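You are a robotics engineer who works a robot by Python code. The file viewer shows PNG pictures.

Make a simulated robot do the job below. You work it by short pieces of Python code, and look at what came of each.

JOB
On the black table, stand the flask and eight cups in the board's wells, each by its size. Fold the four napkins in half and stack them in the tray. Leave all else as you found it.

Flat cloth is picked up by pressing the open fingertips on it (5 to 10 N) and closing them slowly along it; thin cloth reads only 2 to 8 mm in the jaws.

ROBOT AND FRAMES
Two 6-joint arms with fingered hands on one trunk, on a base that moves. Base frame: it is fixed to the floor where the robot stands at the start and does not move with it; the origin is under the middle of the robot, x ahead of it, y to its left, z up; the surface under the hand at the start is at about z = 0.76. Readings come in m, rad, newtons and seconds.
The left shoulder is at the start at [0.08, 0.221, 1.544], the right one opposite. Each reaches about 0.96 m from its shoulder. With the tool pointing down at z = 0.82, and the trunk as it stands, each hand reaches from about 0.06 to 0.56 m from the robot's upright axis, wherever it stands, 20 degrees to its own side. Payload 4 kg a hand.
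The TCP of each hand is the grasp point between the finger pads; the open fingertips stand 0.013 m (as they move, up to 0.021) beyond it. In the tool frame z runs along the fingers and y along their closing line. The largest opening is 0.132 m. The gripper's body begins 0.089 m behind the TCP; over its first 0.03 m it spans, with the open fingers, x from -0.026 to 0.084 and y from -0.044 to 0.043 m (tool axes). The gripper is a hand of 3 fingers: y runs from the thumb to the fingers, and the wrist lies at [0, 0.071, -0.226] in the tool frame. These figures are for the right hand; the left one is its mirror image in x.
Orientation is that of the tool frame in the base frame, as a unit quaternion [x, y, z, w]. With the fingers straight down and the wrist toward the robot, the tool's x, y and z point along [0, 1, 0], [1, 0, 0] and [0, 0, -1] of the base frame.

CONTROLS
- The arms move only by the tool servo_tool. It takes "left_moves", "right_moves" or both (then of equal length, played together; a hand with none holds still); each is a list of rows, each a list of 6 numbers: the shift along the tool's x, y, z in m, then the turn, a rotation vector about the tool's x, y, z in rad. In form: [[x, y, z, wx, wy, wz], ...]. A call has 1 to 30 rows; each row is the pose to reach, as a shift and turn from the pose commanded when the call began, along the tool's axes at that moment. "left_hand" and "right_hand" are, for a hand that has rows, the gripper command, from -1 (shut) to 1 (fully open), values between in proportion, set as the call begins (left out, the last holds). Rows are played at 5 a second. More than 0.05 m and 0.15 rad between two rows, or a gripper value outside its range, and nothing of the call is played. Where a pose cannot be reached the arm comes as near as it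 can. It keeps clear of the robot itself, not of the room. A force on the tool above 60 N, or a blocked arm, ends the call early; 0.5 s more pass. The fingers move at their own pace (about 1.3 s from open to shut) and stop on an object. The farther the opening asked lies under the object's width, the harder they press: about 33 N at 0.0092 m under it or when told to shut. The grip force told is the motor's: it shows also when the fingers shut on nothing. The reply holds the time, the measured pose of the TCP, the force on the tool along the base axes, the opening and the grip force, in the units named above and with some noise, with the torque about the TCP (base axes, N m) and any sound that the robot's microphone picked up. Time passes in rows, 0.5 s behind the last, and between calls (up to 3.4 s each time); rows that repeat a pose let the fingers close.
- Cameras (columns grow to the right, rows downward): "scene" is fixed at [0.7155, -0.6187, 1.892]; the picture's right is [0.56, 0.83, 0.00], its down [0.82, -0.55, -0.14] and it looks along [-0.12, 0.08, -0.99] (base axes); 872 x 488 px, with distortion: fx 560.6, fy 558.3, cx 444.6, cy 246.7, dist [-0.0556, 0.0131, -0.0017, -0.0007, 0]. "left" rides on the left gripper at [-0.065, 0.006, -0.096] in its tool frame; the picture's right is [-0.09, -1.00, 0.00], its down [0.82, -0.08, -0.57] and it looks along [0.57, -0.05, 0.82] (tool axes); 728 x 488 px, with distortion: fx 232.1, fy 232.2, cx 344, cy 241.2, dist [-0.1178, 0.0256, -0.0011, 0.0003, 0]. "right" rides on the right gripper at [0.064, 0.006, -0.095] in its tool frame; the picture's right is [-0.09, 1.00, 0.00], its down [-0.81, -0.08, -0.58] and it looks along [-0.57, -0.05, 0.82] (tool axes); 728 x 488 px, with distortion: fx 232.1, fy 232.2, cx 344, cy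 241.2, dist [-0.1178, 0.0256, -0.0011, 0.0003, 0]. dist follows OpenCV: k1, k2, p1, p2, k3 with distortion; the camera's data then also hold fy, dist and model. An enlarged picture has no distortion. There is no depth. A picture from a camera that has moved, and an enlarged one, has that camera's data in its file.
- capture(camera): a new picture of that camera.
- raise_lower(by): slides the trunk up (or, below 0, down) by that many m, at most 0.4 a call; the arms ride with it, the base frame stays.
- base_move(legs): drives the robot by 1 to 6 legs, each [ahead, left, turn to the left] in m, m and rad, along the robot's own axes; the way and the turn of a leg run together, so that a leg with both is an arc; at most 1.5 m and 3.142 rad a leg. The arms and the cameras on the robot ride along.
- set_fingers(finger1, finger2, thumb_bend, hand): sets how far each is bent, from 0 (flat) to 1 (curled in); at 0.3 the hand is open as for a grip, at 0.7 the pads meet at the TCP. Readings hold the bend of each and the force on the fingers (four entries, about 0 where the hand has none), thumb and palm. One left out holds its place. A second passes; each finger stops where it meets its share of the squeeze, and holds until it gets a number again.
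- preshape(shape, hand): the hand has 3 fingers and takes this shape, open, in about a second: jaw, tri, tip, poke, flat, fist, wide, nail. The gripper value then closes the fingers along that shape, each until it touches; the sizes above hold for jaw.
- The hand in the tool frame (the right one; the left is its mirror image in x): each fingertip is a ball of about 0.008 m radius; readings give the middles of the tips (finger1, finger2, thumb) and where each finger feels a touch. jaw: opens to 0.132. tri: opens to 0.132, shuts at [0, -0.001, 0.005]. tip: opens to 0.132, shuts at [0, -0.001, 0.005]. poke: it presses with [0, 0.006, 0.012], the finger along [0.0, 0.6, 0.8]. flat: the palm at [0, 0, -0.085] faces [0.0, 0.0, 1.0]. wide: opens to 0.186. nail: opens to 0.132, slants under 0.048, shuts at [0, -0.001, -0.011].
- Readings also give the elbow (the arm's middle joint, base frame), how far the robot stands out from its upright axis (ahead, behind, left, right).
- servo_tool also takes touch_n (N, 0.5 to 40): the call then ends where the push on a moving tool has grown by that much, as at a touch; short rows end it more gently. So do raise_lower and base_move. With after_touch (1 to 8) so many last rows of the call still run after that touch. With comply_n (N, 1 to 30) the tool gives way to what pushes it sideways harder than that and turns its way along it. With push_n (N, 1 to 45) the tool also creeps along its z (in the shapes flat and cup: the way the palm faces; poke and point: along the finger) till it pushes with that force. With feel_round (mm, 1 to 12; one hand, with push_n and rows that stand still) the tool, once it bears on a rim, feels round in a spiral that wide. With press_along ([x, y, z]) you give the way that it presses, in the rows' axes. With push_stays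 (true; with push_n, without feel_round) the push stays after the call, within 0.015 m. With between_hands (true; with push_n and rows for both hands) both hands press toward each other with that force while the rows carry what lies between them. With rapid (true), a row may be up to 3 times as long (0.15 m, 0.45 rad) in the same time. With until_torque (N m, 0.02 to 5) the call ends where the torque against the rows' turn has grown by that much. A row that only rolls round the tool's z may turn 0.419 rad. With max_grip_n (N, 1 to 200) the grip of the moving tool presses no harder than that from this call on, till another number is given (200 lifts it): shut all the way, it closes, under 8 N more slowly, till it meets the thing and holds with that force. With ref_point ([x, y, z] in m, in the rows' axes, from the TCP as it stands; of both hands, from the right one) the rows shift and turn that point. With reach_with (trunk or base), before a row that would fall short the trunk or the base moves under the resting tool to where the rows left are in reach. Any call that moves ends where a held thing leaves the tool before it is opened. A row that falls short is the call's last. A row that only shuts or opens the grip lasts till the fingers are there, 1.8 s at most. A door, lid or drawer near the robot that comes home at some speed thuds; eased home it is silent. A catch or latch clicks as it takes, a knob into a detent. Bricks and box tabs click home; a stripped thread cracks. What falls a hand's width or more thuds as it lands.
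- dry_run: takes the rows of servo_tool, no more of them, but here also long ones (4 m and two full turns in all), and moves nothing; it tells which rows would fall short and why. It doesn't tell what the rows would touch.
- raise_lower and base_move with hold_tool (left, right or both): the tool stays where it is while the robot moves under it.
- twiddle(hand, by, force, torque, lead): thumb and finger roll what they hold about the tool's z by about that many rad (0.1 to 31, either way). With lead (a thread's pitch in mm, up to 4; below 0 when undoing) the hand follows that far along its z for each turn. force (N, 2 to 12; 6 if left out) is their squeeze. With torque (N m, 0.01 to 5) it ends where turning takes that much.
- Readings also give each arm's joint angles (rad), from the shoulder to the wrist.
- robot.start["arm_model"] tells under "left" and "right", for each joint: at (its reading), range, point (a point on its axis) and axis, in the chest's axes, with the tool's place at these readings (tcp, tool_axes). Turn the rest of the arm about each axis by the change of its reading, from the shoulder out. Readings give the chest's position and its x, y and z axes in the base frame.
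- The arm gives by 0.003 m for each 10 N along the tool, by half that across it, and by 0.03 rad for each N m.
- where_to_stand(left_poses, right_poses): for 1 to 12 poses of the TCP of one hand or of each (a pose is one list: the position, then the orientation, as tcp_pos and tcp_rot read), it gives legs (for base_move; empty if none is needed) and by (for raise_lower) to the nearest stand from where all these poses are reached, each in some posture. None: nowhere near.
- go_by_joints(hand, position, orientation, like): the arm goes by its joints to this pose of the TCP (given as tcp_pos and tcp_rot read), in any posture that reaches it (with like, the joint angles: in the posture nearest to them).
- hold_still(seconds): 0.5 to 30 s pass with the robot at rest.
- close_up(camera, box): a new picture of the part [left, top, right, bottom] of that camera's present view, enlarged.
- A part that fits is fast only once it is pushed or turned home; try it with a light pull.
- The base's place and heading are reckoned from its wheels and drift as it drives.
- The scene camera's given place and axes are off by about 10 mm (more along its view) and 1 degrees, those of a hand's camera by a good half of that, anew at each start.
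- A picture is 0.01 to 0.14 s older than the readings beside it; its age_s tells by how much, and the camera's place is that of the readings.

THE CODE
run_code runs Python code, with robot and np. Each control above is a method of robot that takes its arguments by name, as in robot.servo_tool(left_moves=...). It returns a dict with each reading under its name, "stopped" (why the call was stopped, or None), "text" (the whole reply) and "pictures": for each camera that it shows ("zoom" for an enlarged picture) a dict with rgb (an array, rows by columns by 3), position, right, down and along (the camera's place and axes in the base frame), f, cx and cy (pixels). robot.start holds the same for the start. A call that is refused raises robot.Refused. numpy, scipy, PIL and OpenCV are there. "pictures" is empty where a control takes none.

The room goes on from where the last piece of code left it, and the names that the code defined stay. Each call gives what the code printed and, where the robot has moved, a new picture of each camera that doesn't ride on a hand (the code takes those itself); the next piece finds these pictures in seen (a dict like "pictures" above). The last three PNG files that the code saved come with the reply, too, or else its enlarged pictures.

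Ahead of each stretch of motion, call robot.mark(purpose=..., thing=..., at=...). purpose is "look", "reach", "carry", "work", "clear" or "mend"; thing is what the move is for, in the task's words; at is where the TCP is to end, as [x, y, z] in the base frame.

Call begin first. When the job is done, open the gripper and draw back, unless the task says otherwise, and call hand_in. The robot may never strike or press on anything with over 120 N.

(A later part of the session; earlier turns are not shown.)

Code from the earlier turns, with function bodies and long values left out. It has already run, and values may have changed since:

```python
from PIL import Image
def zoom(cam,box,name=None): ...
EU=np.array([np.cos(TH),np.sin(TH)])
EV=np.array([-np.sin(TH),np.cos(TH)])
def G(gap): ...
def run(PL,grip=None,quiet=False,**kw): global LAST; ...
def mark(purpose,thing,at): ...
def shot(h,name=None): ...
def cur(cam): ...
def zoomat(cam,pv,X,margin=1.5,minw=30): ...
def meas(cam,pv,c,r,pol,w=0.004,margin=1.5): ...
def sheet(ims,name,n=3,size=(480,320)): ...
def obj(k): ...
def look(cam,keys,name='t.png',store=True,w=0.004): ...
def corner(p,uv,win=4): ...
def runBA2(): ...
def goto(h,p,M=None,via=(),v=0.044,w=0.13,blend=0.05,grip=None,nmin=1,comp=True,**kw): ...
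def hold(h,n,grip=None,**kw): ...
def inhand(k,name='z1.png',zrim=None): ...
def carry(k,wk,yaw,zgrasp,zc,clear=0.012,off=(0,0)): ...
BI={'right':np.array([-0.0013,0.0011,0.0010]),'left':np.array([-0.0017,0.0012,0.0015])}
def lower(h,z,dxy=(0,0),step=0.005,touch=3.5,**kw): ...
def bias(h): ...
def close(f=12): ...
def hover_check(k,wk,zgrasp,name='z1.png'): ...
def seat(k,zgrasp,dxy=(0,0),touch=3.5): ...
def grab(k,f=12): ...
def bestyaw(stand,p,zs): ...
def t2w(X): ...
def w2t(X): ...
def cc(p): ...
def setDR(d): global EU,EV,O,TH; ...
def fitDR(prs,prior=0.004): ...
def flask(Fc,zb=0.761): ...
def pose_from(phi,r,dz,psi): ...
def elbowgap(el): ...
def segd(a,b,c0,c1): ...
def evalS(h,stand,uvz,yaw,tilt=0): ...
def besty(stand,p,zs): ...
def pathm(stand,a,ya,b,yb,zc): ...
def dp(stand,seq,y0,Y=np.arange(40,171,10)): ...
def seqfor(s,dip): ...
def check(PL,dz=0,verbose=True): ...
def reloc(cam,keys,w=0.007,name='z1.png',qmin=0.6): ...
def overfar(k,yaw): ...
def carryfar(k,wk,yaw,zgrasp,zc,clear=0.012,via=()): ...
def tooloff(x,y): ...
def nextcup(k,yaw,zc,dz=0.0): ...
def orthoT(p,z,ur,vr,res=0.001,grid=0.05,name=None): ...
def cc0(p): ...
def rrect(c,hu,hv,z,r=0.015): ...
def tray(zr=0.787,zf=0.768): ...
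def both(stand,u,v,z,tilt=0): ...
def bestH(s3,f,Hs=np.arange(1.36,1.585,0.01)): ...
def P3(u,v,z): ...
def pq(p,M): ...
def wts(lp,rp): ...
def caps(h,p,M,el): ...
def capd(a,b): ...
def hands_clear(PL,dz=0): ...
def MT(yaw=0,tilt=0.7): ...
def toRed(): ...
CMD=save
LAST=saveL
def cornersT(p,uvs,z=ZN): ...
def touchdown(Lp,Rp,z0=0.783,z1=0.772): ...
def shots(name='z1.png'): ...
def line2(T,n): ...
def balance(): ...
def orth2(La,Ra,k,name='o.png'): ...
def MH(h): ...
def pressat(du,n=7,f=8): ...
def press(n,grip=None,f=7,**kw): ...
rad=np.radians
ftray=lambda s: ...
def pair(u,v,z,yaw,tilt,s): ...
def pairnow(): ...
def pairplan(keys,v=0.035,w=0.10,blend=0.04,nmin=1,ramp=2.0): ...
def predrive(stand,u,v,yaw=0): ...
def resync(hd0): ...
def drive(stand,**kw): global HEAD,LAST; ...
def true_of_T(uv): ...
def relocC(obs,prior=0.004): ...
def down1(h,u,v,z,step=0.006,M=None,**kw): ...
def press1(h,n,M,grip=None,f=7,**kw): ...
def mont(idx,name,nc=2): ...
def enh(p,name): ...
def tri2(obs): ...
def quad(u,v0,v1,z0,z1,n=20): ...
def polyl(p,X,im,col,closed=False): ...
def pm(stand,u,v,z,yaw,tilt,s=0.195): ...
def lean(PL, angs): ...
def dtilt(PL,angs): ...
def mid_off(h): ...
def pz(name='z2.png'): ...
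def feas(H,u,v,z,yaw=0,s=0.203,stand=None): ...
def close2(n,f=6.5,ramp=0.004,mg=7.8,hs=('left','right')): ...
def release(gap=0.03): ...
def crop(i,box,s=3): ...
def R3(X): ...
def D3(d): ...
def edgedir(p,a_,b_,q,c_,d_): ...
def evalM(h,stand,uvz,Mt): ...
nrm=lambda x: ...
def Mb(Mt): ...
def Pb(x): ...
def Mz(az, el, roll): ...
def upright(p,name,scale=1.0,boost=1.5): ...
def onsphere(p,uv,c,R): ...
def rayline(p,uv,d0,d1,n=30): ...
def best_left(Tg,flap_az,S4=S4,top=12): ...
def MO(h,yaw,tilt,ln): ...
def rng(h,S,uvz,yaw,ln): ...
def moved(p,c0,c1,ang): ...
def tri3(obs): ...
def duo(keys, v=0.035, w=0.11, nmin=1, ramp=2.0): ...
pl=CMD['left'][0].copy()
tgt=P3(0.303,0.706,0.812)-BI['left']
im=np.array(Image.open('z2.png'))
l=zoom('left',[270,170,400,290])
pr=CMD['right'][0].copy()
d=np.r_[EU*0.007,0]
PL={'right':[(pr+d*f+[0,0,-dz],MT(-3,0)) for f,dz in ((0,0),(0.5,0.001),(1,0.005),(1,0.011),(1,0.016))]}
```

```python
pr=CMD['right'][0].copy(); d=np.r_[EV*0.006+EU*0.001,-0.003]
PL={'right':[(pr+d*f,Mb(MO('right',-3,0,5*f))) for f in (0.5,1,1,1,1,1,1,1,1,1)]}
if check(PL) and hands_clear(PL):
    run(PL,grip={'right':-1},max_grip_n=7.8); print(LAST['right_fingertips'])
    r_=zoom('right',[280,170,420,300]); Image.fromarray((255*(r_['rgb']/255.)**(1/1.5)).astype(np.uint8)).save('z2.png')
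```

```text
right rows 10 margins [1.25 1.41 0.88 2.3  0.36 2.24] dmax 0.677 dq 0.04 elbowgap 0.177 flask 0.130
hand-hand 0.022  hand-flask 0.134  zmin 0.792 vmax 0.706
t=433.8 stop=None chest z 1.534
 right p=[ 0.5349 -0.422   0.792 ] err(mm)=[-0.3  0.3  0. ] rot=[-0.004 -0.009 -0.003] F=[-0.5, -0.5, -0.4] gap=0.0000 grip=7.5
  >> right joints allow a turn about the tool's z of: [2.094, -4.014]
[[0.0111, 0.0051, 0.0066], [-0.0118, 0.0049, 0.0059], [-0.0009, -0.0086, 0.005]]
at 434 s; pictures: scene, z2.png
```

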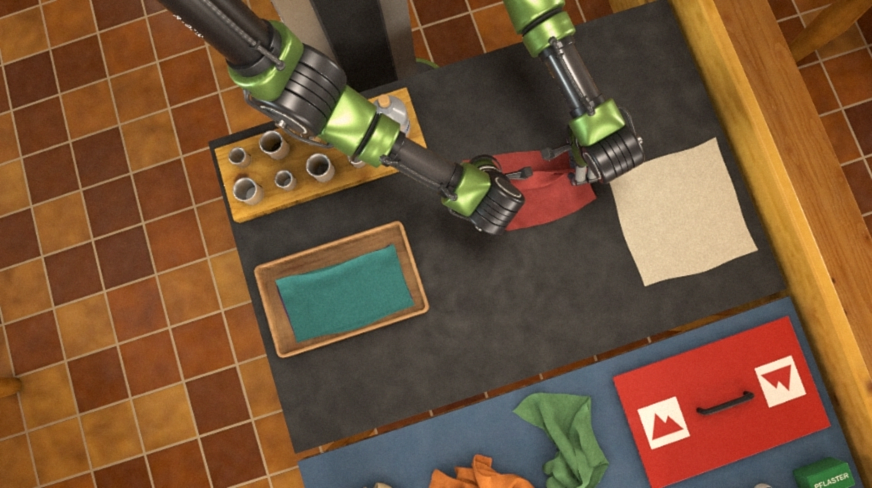

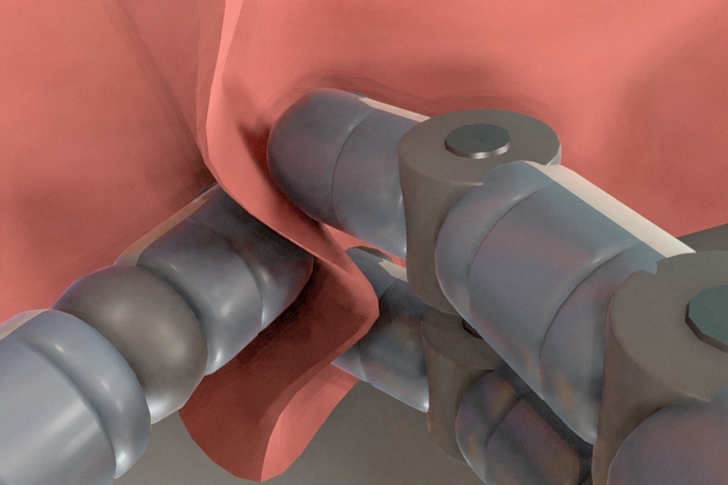

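```python
def kk(u,v,z,t,du=0,dz=0,s=0.183,ln=3,yaw=0):
    # pinch-line centre (u,v,z); the left pinch lies 0.015 along its tool y
    oy=0.015
    return [u+du-oy*np.cos(rad(t)),v+s/2,z+dz-oy*np.sin(rad(t)),yaw,t,ln, u,v-s/2,z,yaw,t,ln]
Kn=[*R3(CMD['left'][0]),-3,4,0,*R3(CMD['right'][0]),-3,0,5]
keys=[Kn,kk(0.312,0.612,0.845,11,du=0.008,dz=0.005,yaw=-2),kk(0.322,0.60,0.895,21,du=0.003),kk(0.345,0.54,0.93,28),kk(0.39,0.42,0.937,30),kk(0.44,0.26,0.937,30),kk(0.462,0.19,0.93,29,du=0.006,dz=-0.004)]
PL=duo(keys,v=0.03,w=0.09)
if check(PL) and hands_clear(PL):
    mark('carry','red napkin',Pb(keys[-1][:3]))
    run(PL); print(LAST['left_fingertips'],LAST['right_fingertips'])
    a,b=shots('z1.png'); z3=zoom('scene',[230,200,460,380],'z3.png')
```

```text
spacing [0.183 0.183 0.183 0.183 0.183 0.184 0.184 0.184 0.184 0.184 0.184 0.184 0.184 0.184 0.184 0.184 0.184 0.184 0.184 0.183 0.183]
left rows 21 margins [1.01 0.93 0.68 2.7  0.05 2.37] dmax 0.656 dq 0.12 elbowgap 0.079 flask 0.173
right rows 21 margins [1.14 0.91 0.62 2.32 0.12 2.07] dmax 0.666 dq 0.16 elbowgap 0.067 flask 0.125
hand-hand 0.023  hand-flask 0.114  zmin 0.800 vmax 0.706
t=439.4 stop=None chest z 1.534
 left p=[ 0.6078 -0.6977  0.9184] err(mm)=[-3.3 -0.8 -0.3] rot=[ 0.001 -0.007 -0.002] F=[-2.0, 0.1, -2.4] gap=0.0110 grip=7.4
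 right p=[ 0.5648 -0.8746  0.9312] err(mm)=[-2.2  0.1  1.2] rot=[-0.    -0.008 -0.007] F=[-0.7, -0.7, 0.1] gap=0.0000 grip=7.3
  >> left joints allow a turn about the tool's z of: [3.665, -2.094] | right joints allow a turn about the tool's z of: [3.316, -2.443]
[[-0.0116, 0.0237, 0.004], [0.0121, 0.0264, 0.0038], [0.0006, 0.0064, 0.0009]] [[0.0111, 0.0051, 0.0066], [-0.0118, 0.0049, 0.0059], [-0.0009, -0.0086, 0.005]]
at 440 s; pictures: scene, z1.png, z3.png
```

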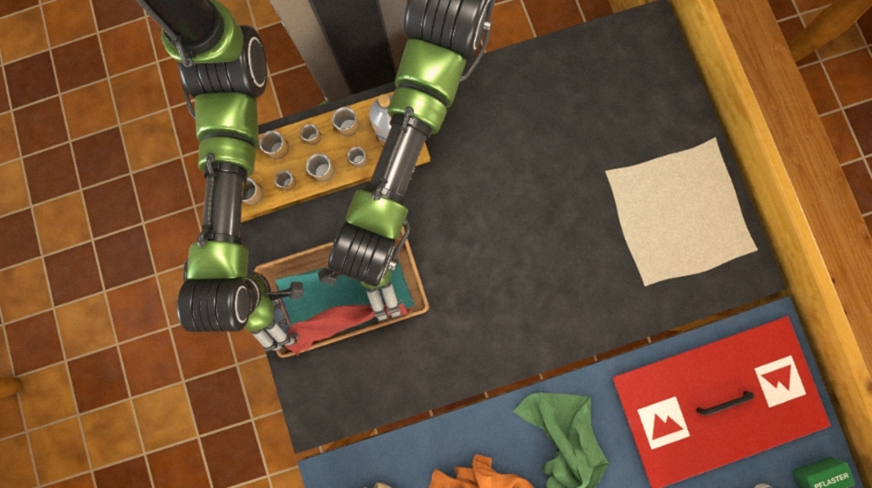

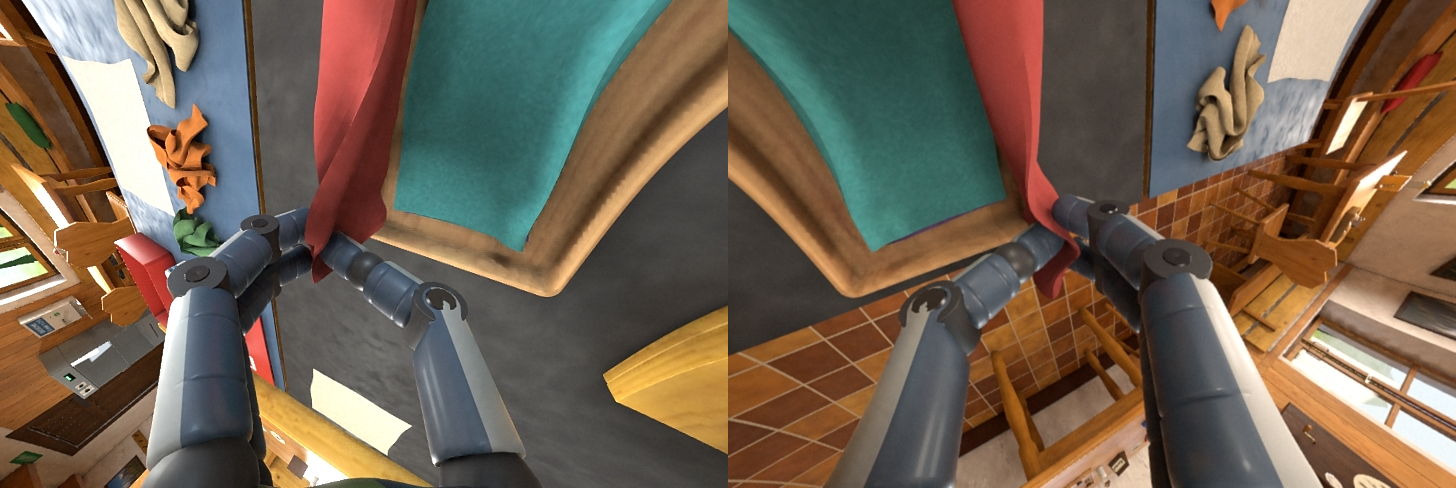

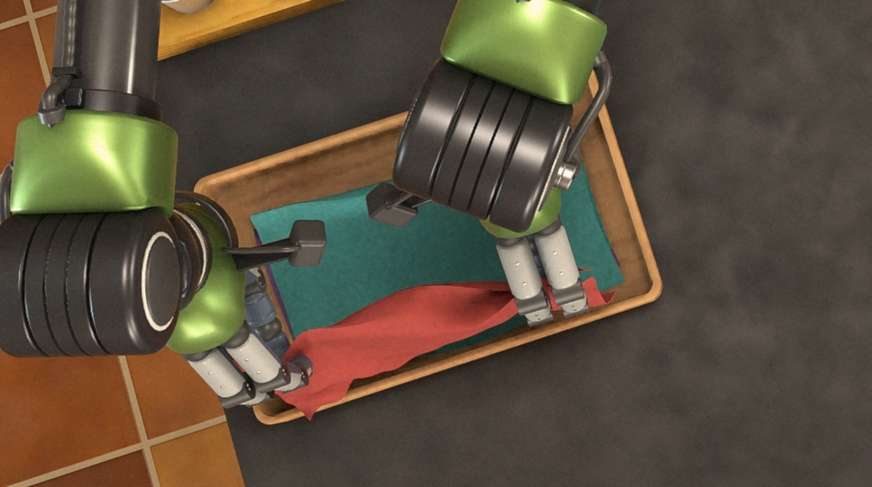

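```python
keys=[keys[-1],kk(0.446,0.19,0.895,25,du=0.010,dz=-0.014),kk(0.432,0.19,0.862,21,du=0.012,dz=-0.017),kk(0.40,0.19,0.828,18,du=0.018,dz=-0.009),kk(0.371,0.19,0.808,15,du=0.021,dz=-0.001)]
PL=duo(keys,v=0.018,w=0.07)
if check(PL) and hands_clear(PL):
    mark('carry','red napkin',Pb(keys[-1][:3]))
    run(PL)
    a,b=shots('z1.png'); z3=zoom('scene',[230,200,460,380],'z3.png')
    def orthTray(a,b,z=0.778,name='z2.png'):
        Image.fromarray(np.hstack([orthoT(cc(a),z,(0.28,0.52),(0.16,0.37),res=0.0004),orthoT(cc(b),z,(0.28,0.52),(0.01,0.22),res=0.0004)])).save(name)
    orthTray(a,b)
```

```text
spacing [0.184 0.184 0.184 0.184 0.184 0.184 0.184 0.184 0.183 0.183 0.183]
left rows 11 margins [0.99 1.57 0.44 2.55 0.38 2.37] dmax 0.715 dq 0.12 elbowgap 0.191 flask 0.168
right rows 11 margins [1.36 1.04 0.81 2.77 0.12 2.67] dmax 0.586 dq 0.05 elbowgap 0.103 flask 0.201
hand-hand 0.022  hand-flask 0.161  zmin 0.803 vmax 0.282
t=442.5 stop=None chest z 1.534
 left p=[ 0.5341 -0.6755  0.8022] err(mm)=[-2.7 -0.1 -0.9] rot=[ 0.002 -0.013 -0.001] F=[-1.8, 0.3, -1.9] gap=0.0110 grip=7.7
 right p=[ 0.479  -0.8494  0.8082] err(mm)=[-0.6 -0.1  0.2] rot=[-0.003 -0.003 -0.004] F=[-0.1, -0.3, 0.4] gap=0.0000 grip=7.9
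  >> left joints allow a turn about the tool's z of: [0.349, -2.094] | right joints allow a turn about the tool's z of: [3.316, -2.443]
at 443 s; pictures: scene, z1.png, z3.png, z2.png
```

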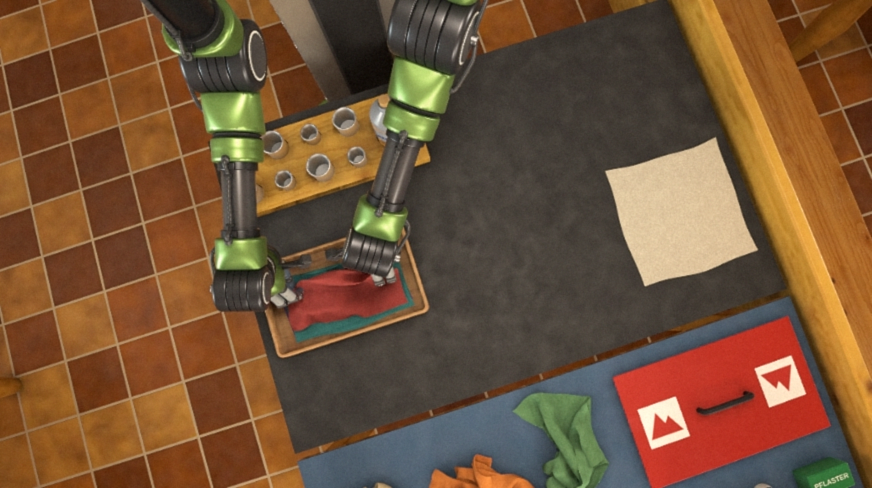

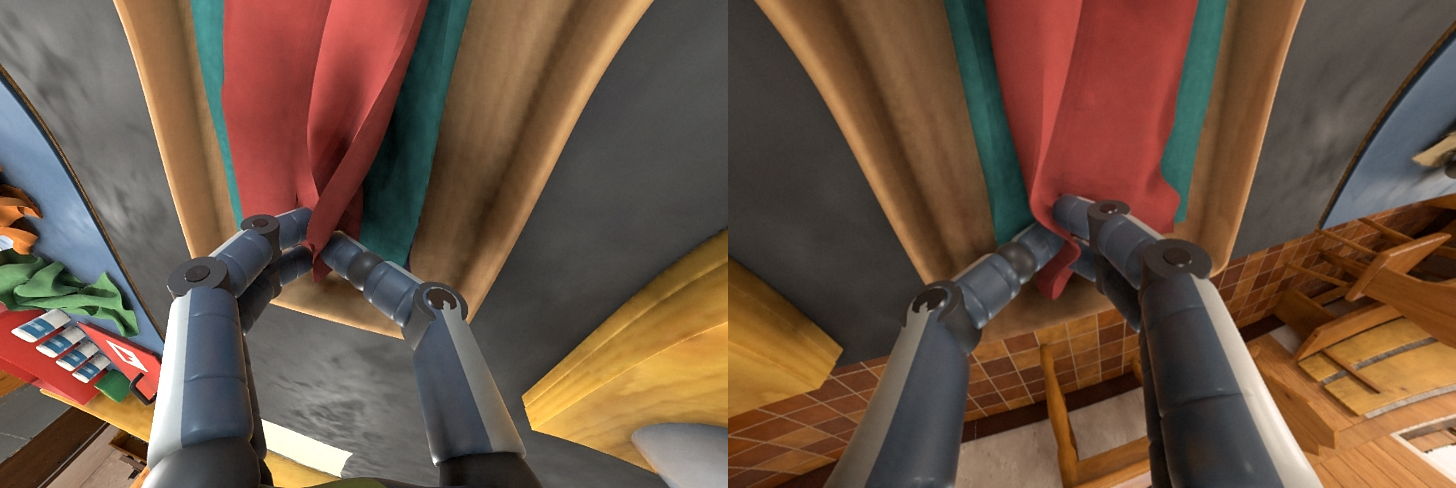

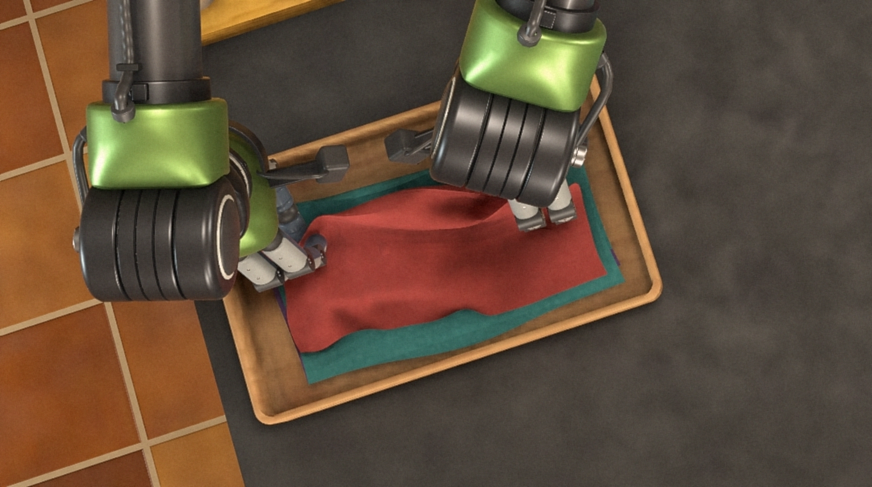

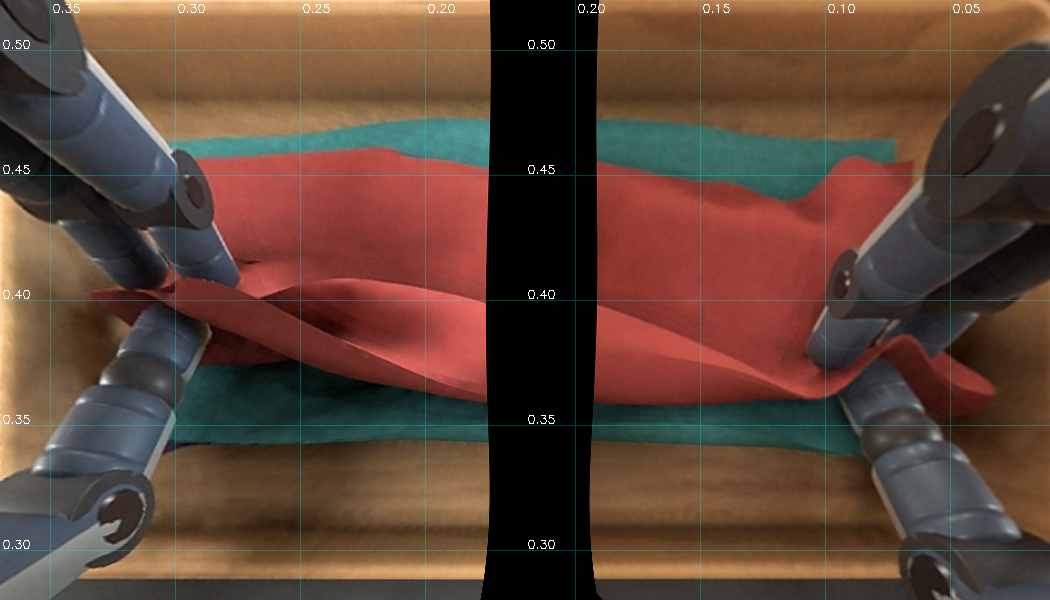

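```python
l=zoom('left',[280,110,430,290]); Image.fromarray((255*(l['rgb']/255.)**(1/1.9)).astype(np.uint8)).save('z1.png')
l=zoom('left',[190,60,330,240]); Image.fromarray((255*(l['rgb']/255.)**(1/1.3)).astype(np.uint8)).save('z2.png')
z3=zoom('scene',[280,255,425,350],'z3.png')
```

```text
at 443 s; pictures: z1.png, z2.png, z3.png
```

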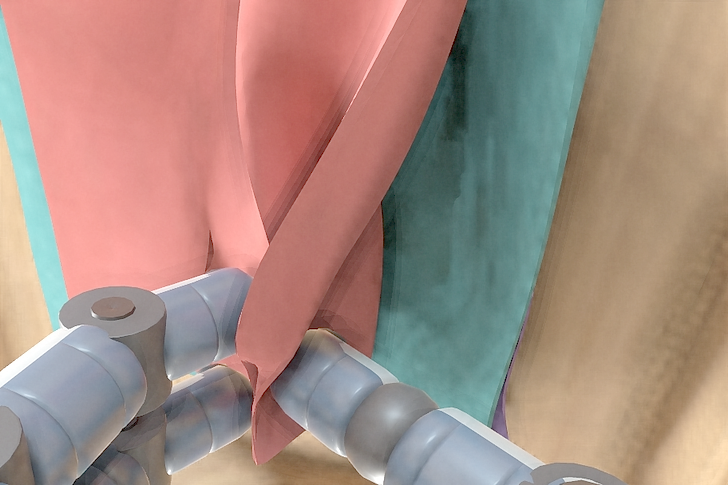

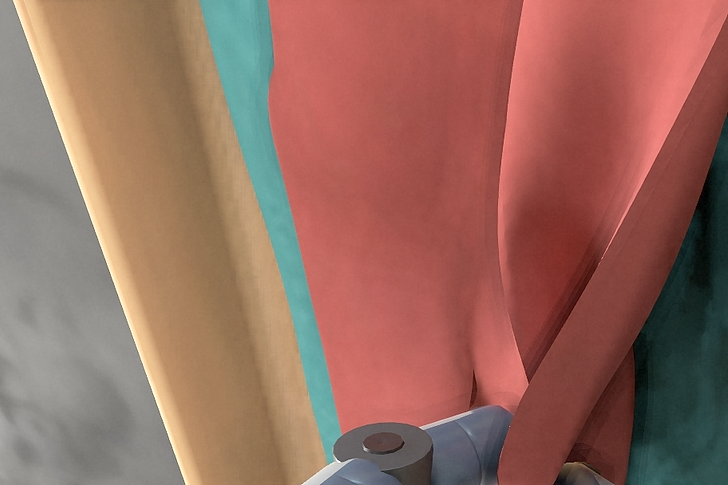

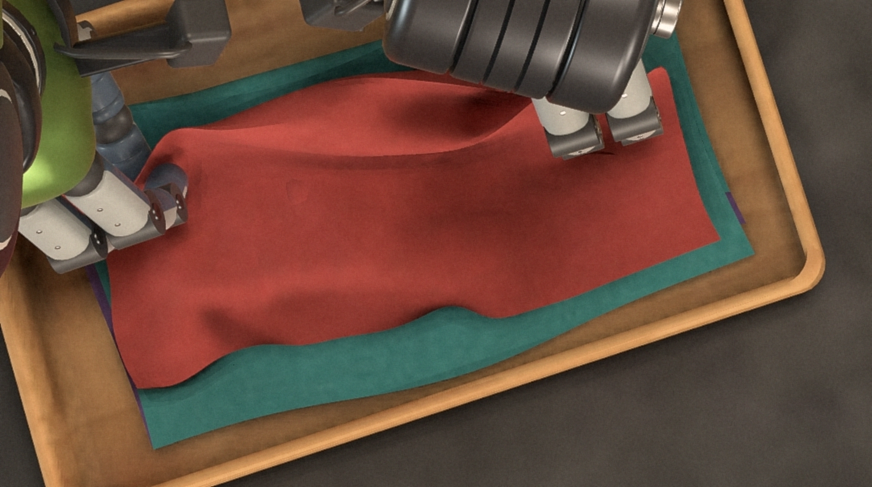

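```python
K_=keys[-1]
up=[K_,kk(0.395,0.19,0.845,19,du=0.018,dz=-0.008),kk(0.435,0.19,0.895,25,du=0.012,dz=-0.014),kk(0.468,0.19,0.918,28,du=0.010,dz=-0.016),kk(0.484,0.19,0.917,29,du=0.010,dz=-0.018)]
PLu=duo(up,v=0.026,w=0.08)
if check(PLu) and hands_clear(PLu):
    mark('mend','red napkin, even out the layers',Pb(up[-1][:3]))
    run(PLu)
    a,b=shots('z1.png'); z3=zoom('scene',[270,255,435,370],'z3.png')
```

```text
spacing [0.183 0.183 0.184 0.184 0.184 0.184 0.185 0.185]
left rows 8 margins [0.99 1.61 0.52 2.56 0.44 2.39] dmax 0.711 dq 0.12 elbowgap 0.193 flask 0.166
right rows 8 margins [1.36 1.03 0.85 2.77 0.13 2.67] dmax 0.580 dq 0.06 elbowgap 0.100 flask 0.201
hand-hand 0.022  hand-flask 0.164  zmin 0.809 vmax 0.282
t=445.0 stop=None chest z 1.534
 left p=[ 0.633  -0.7048  0.8922] err(mm)=[-3.1 -0.6  0.5] rot=[ 0.003 -0.006 -0.003] F=[-2.6, 0.2, -2.9] gap=0.0109 grip=7.9
 right p=[ 0.5863 -0.8812  0.9182] err(mm)=[-1.8 -0.4  1.2] rot=[-0.002 -0.005  0.003] F=[-0.5, -0.5, 0.1] gap=0.0000 grip=7.8
  >> left joints allow a turn about the tool's z of: [3.665, -2.094] | right joints allow a turn about the tool's z of: [3.316, -2.443]
at 447 s; pictures: scene, z1.png, z3.png
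```

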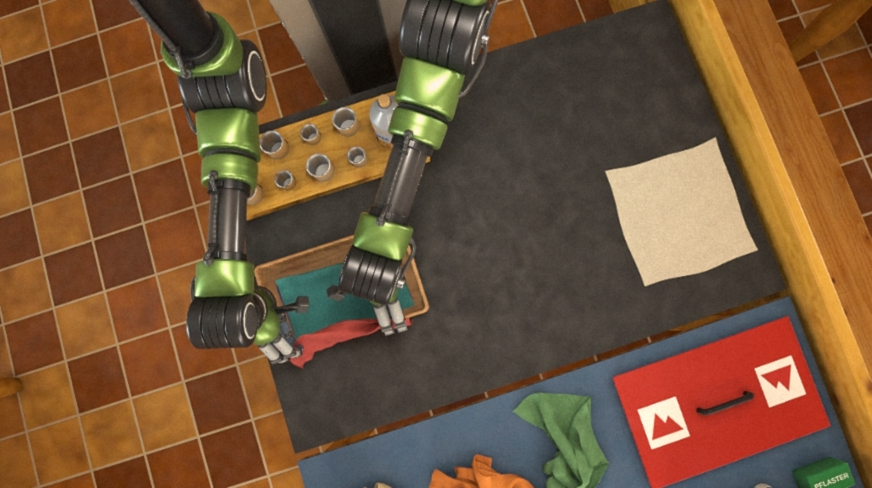

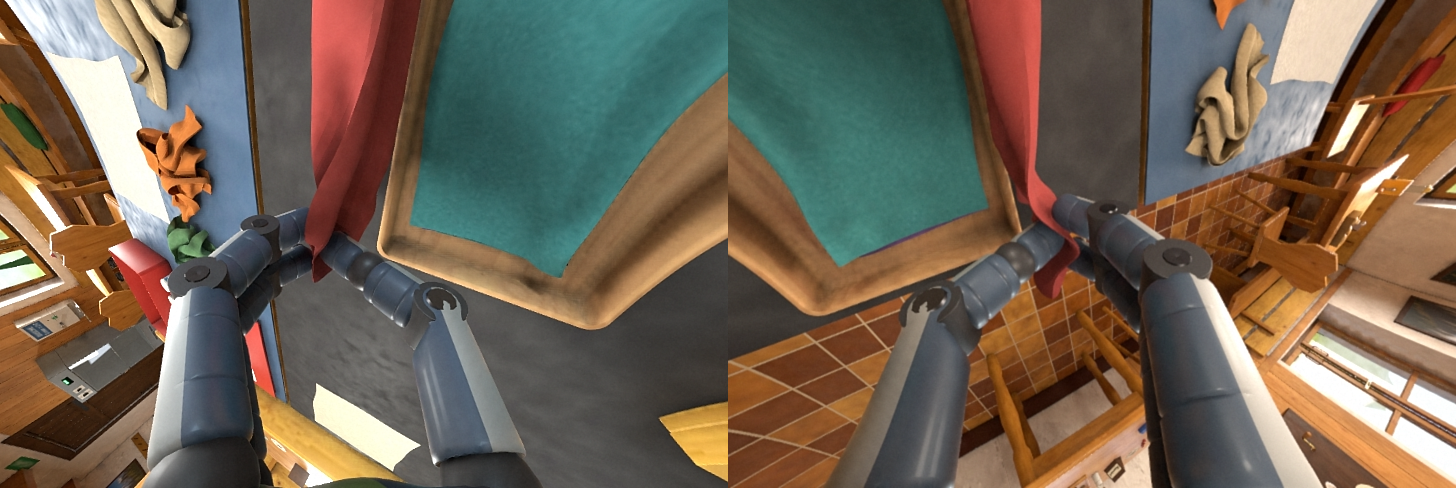

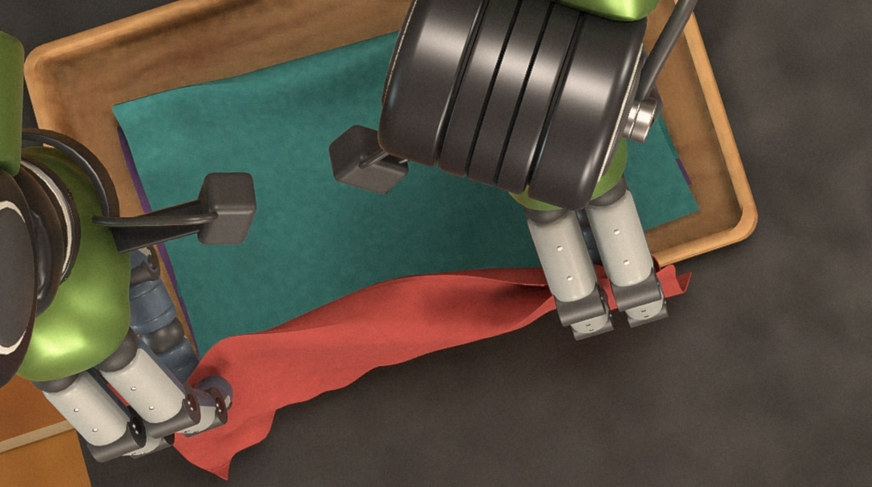

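```python
keys=[up[-1],kk(0.46,0.19,0.885,25,du=0.012,dz=-0.016),kk(0.425,0.19,0.85,21,du=0.015,dz=-0.012),kk(0.392,0.19,0.823,18,du=0.018,dz=-0.006),kk(0.37,0.19,0.808,16,du=0.019,dz=-0.001)]
PL=duo(keys,v=0.017,w=0.07)
if check(PL) and hands_clear(PL):
    mark('carry','red napkin',Pb(keys[-1][:3]))
    run(PL)
    a,b=shots('z1.png'); z3=zoom('scene',[280,255,425,350],'z3.png'); orthTray(a,b)
```

```text
spacing [0.185 0.185 0.184 0.184 0.184 0.184 0.184 0.183 0.183 0.183 0.183]
left rows 11 margins [0.98 1.6  0.52 2.56 0.52 2.42] dmax 0.711 dq 0.05 elbowgap 0.205 flask 0.158
right rows 11 margins [1.36 1.03 0.9  2.77 0.16 2.66] dmax 0.583 dq 0.03 elbowgap 0.098 flask 0.200
hand-hand 0.022  hand-flask 0.158  zmin 0.803 vmax 0.282
t=454.3 stop=None chest z 1.534
 left p=[ 0.5317 -0.6744  0.8022] err(mm)=[-2.3  0.1 -0.7] rot=[ 0.    -0.004 -0.004] F=[-2.0, 0.0, -2.1] gap=0.0109 grip=7.7
 right p=[ 0.4775 -0.8491  0.8087] err(mm)=[-1.1 -0.1  0.7] rot=[-0.001 -0.006 -0.003] F=[-0.2, -0.5, 0.0] gap=0.0000 grip=8.0
  >> left joints allow a turn about the tool's z of: [0.698, -2.094] | right joints allow a turn about the tool's z of: [3.316, -2.269]
at 454 s; pictures: scene, z1.png, z3.png, z2.png
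```

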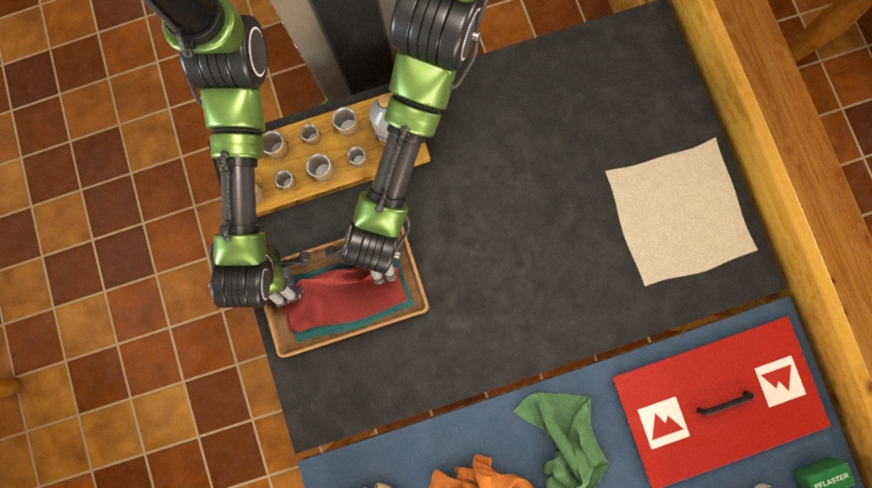

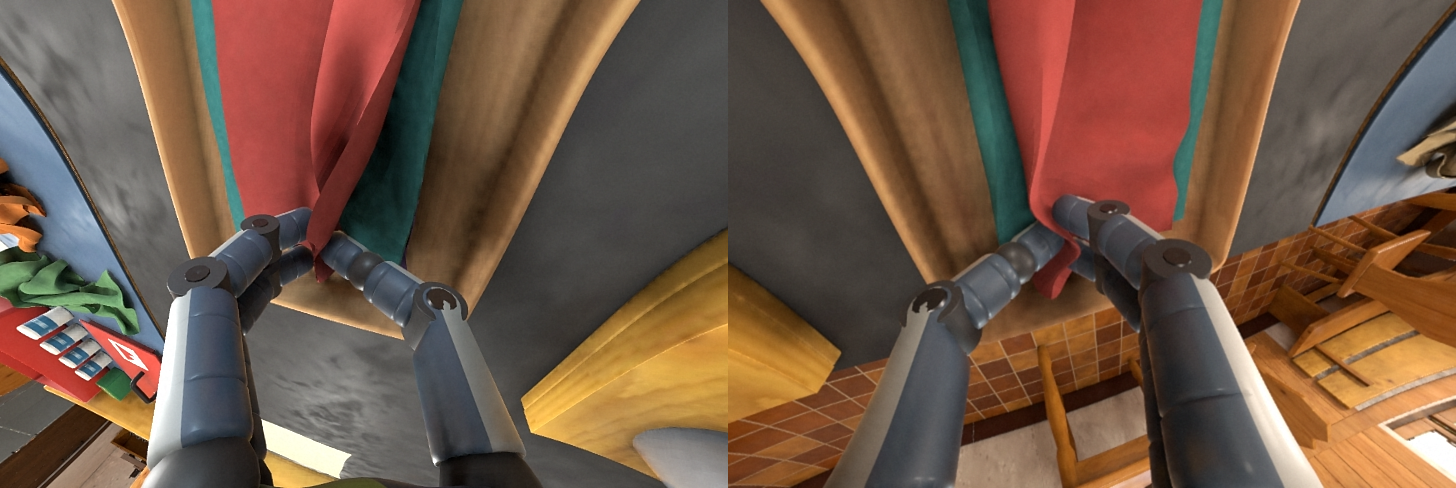

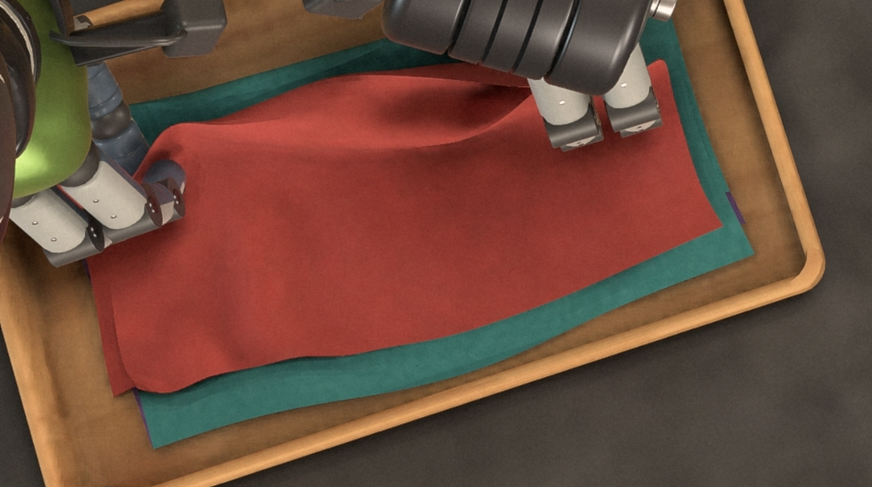

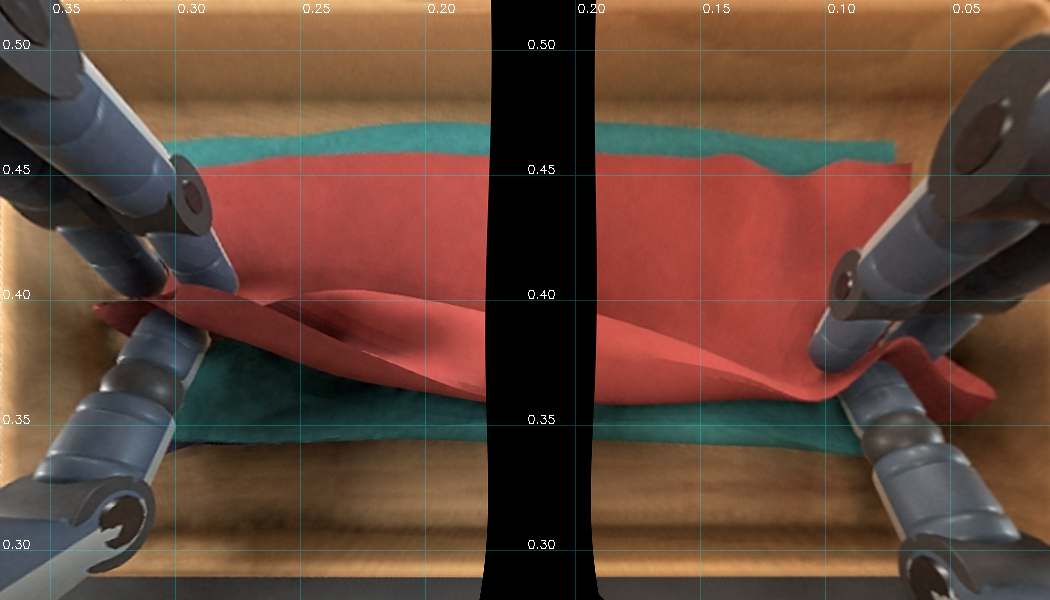

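```python
K_=keys[-1]
def sh(K,du,dz,t): 
    K=list(K); K[0]+=du; K[6]+=du; K[2]+=dz; K[8]+=dz; K[4]=t; K[10]=t; return K
rel=[K_,sh(K_,-0.004,0.004,16),sh(K_,-0.012,0.016,17),sh(K_,-0.012,0.036,19),sh(K_,0.0,0.058,22)]
PL=duo(rel,v=0.016,w=0.07)
PL={h:[(CMD[h][0]+[0,0,0.001],CMD[h][1])]*2+PL[h] for h in PL}
if check(PL) and hands_clear(PL):
    mark('clear','red napkin',Pb(rel[-1][:3]))
    run(PL,grip={'left':G(0.036),'right':G(0.036)})
    a,b=shots('z1.png'); z3=zoom('scene',[270,240,425,350],'z3.png'); orthTray(a,b,z=0.782)
```

```text
spacing [0.183 0.183 0.183 0.183 0.183 0.183]
left rows 8 margins [0.95 1.49 0.53 2.56 0.4  2.32] dmax 0.710 dq 0.15 elbowgap 0.161 flask 0.140
right rows 8 margins [1.33 0.93 0.83 2.77 0.18 2.63] dmax 0.583 dq 0.07 elbowgap 0.061 flask 0.199
hand-hand 0.022  hand-flask 0.146  zmin 0.804 vmax 0.282
t=456.4 stop=None chest z 1.534
 left p=[ 0.5317 -0.6745  0.8602] err(mm)=[-2.3  0.  -0.7] rot=[ 0.001 -0.    -0.004] F=[-2.1, 0.3, -2.6] gap=0.0363 grip=0.1
 right p=[ 0.4774 -0.8493  0.8663] err(mm)=[-1.2 -0.3  0.3] rot=[-0.004 -0.004 -0.003] F=[-1.1, -0.2, 0.3] gap=0.0354 grip=0.1
  >> left joints allow a turn about the tool's z of: [3.84, -2.094] | right joints allow a turn about the tool's z of: [2.443, -1.222]
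at 456 s; pictures: scene, z1.png, z3.png, z2.png
```

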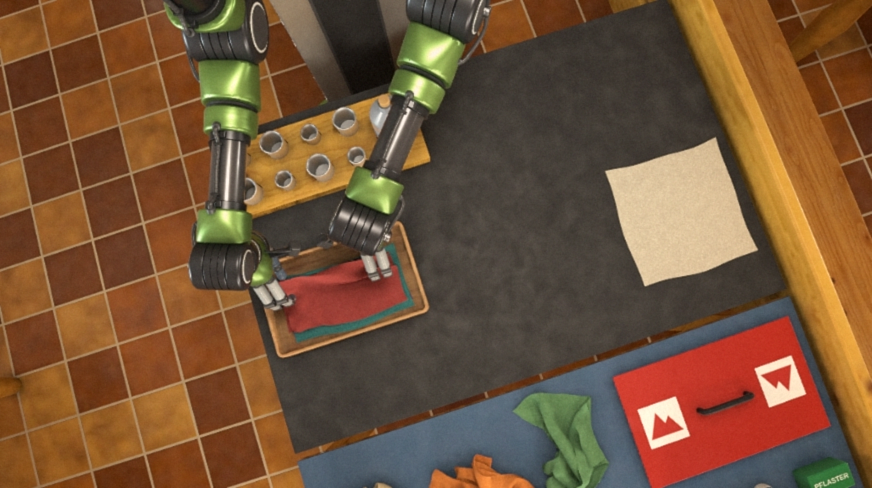

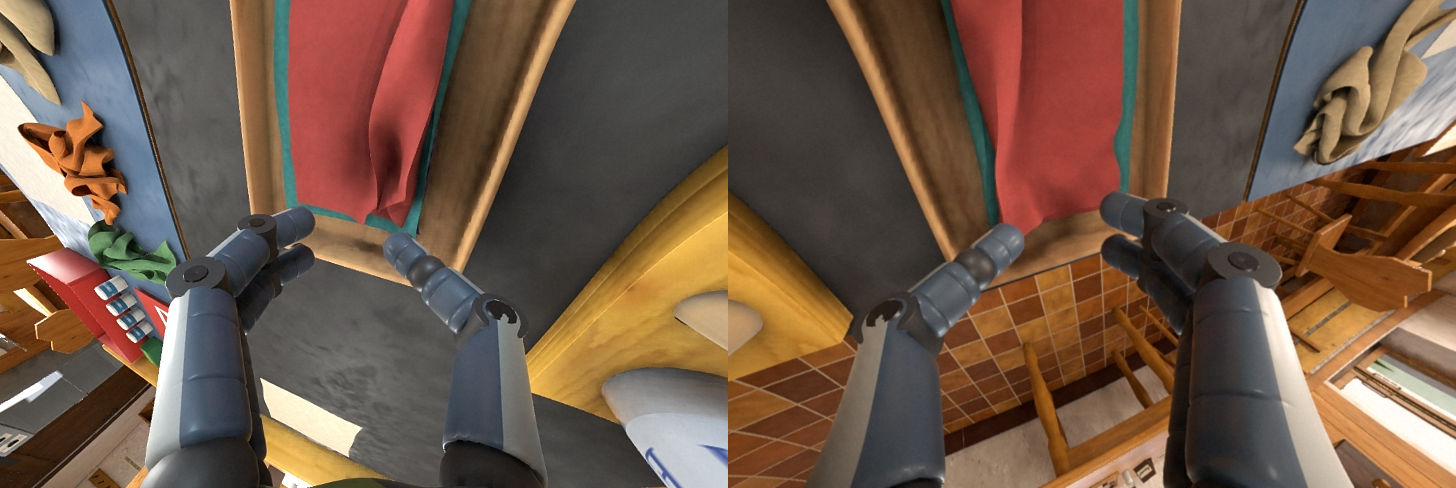

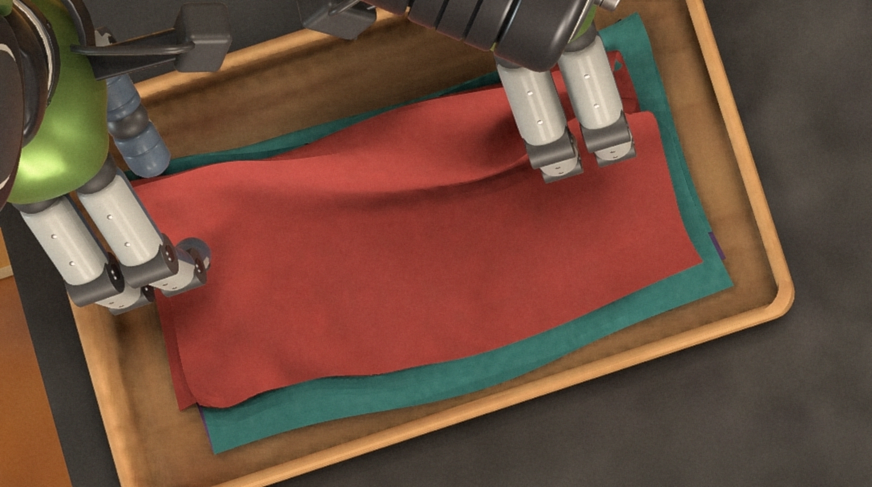

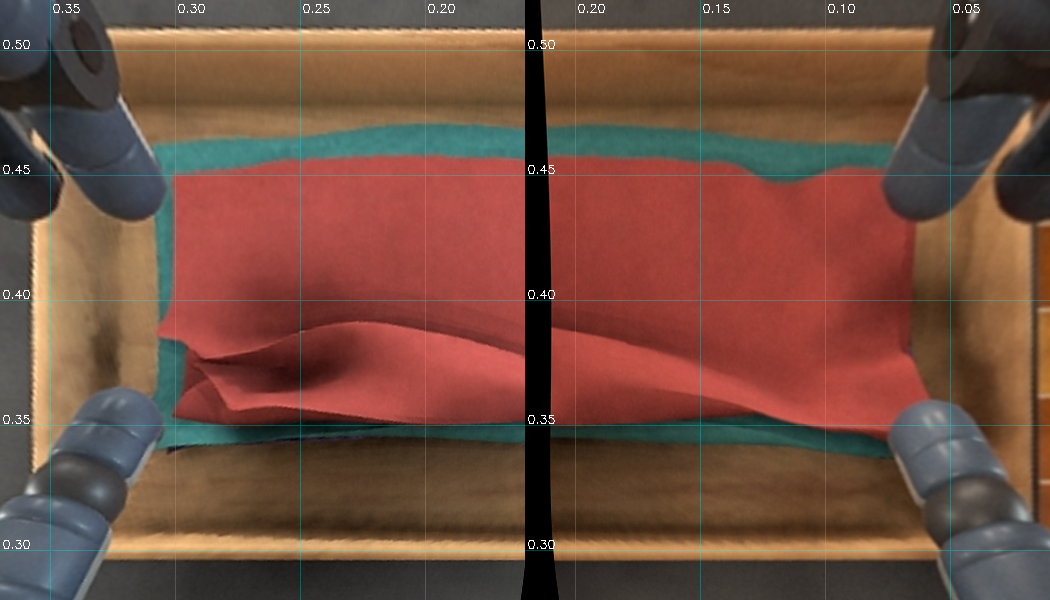

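```python
zl=zoom('left',[320,110,460,250]); zl['cam']='left'; Image.fromarray((255*(zl['rgb']/255.)**(1/1.5)).astype(np.uint8)).save('z1.png')
zr=zoom('right',[220,90,400,250]); zr['cam']='right'; Image.fromarray((255*(zr['rgb']/255.)**(1/1.5)).astype(np.uint8)).save('z2.png')
zs=zoom('scene',[355,245,420,305]); zs['cam']='scene'; Image.fromarray((255*(zs['rgb']/255.)**(1/1.5)).astype(np.uint8)).save('z3.png')
print(R3(np.array(cc(zl)['position'])),R3(np.array(cc(zr)['position'])),R3(np.array(cc(zs)['position'])))
```

```text
[0.3439 0.2161 0.955 ] [0.3453 0.1531 0.9535] [0.5333 0.3835 1.8989]
at 456 s; pictures: z1.png, z2.png, z3.png
```

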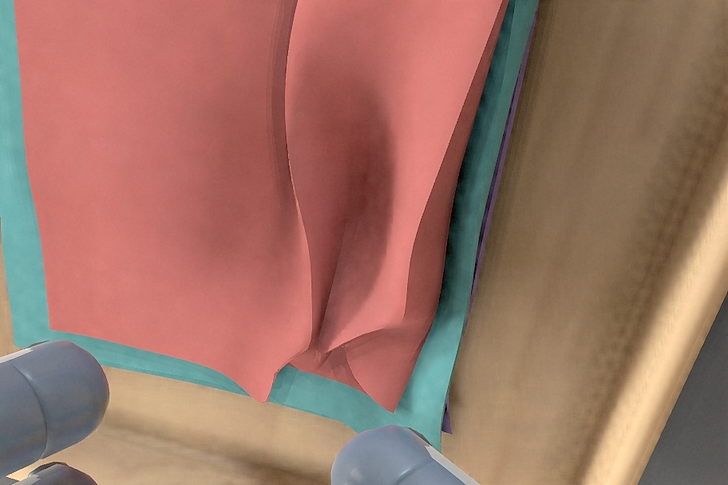

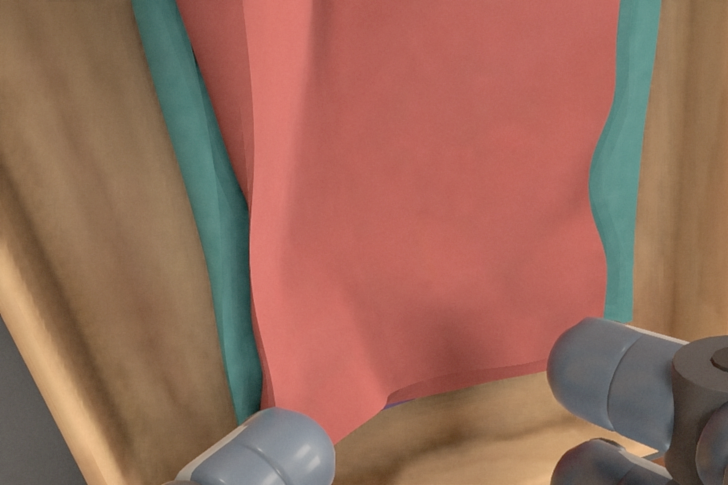

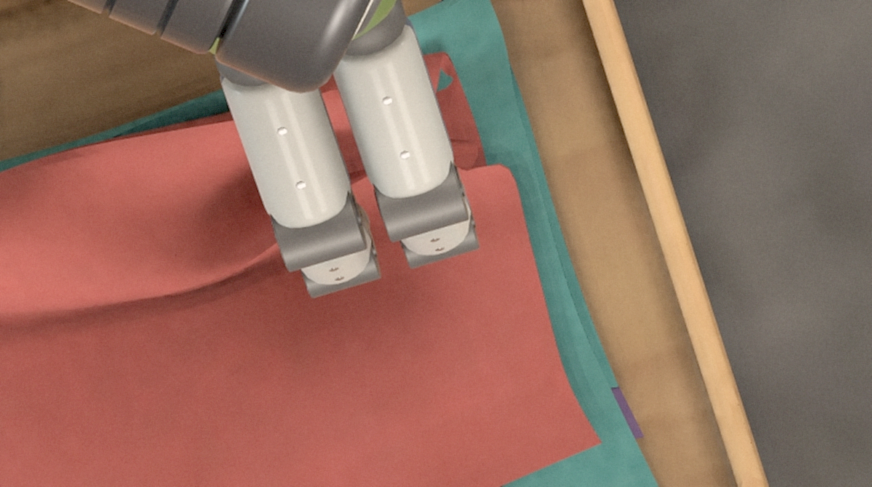

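```python
print('far ridge end',tri3([(cc(zl),(265,400)),(cc(zs),(513,170))]))
print('near ridge end',tri3([(cc(zl),(395,412)),(cc(zs),(447,55))]))
print('red corner',tri3([(cc(zl),(50,330)),(cc(zs),(600,442))]))
print('teal near corner',tri3([(cc(zl),(440,445)),(cc(zs),(492,0))]))
# stereo between the two hand cameras along the far ridge: compare ridge line at several heights
s=robot.capture(camera='scene')['pictures']['scene']; s['cam']='scene'
zs2=zoom('scene',[270,240,425,350]); zs2['cam']='scene'
ims=[]
for z_ in (0.795,0.81):
    ims.append(np.hstack([orthoT(cc(p_),z_,(0.32,0.44),(0.10,0.32),res=0.0004,grid=0.02) for p_ in (a,zs2)]))
Image.fromarray(np.vstack(ims)).save('z2.png')
```

```text
far ridge end (array([0.386 , 0.3071, 0.7813]), [0.0003, 0.0003])
near ridge end (array([0.3531, 0.3003, 0.7836]), [0.0008, 0.0008])
red corner (array([0.4565, 0.3068, 0.7717]), [0.0002, 0.0002])
teal near corner (array([0.3407, 0.3141, 0.7685]), [0.0009, 0.0009])
at 456 s; pictures: z2.png
```

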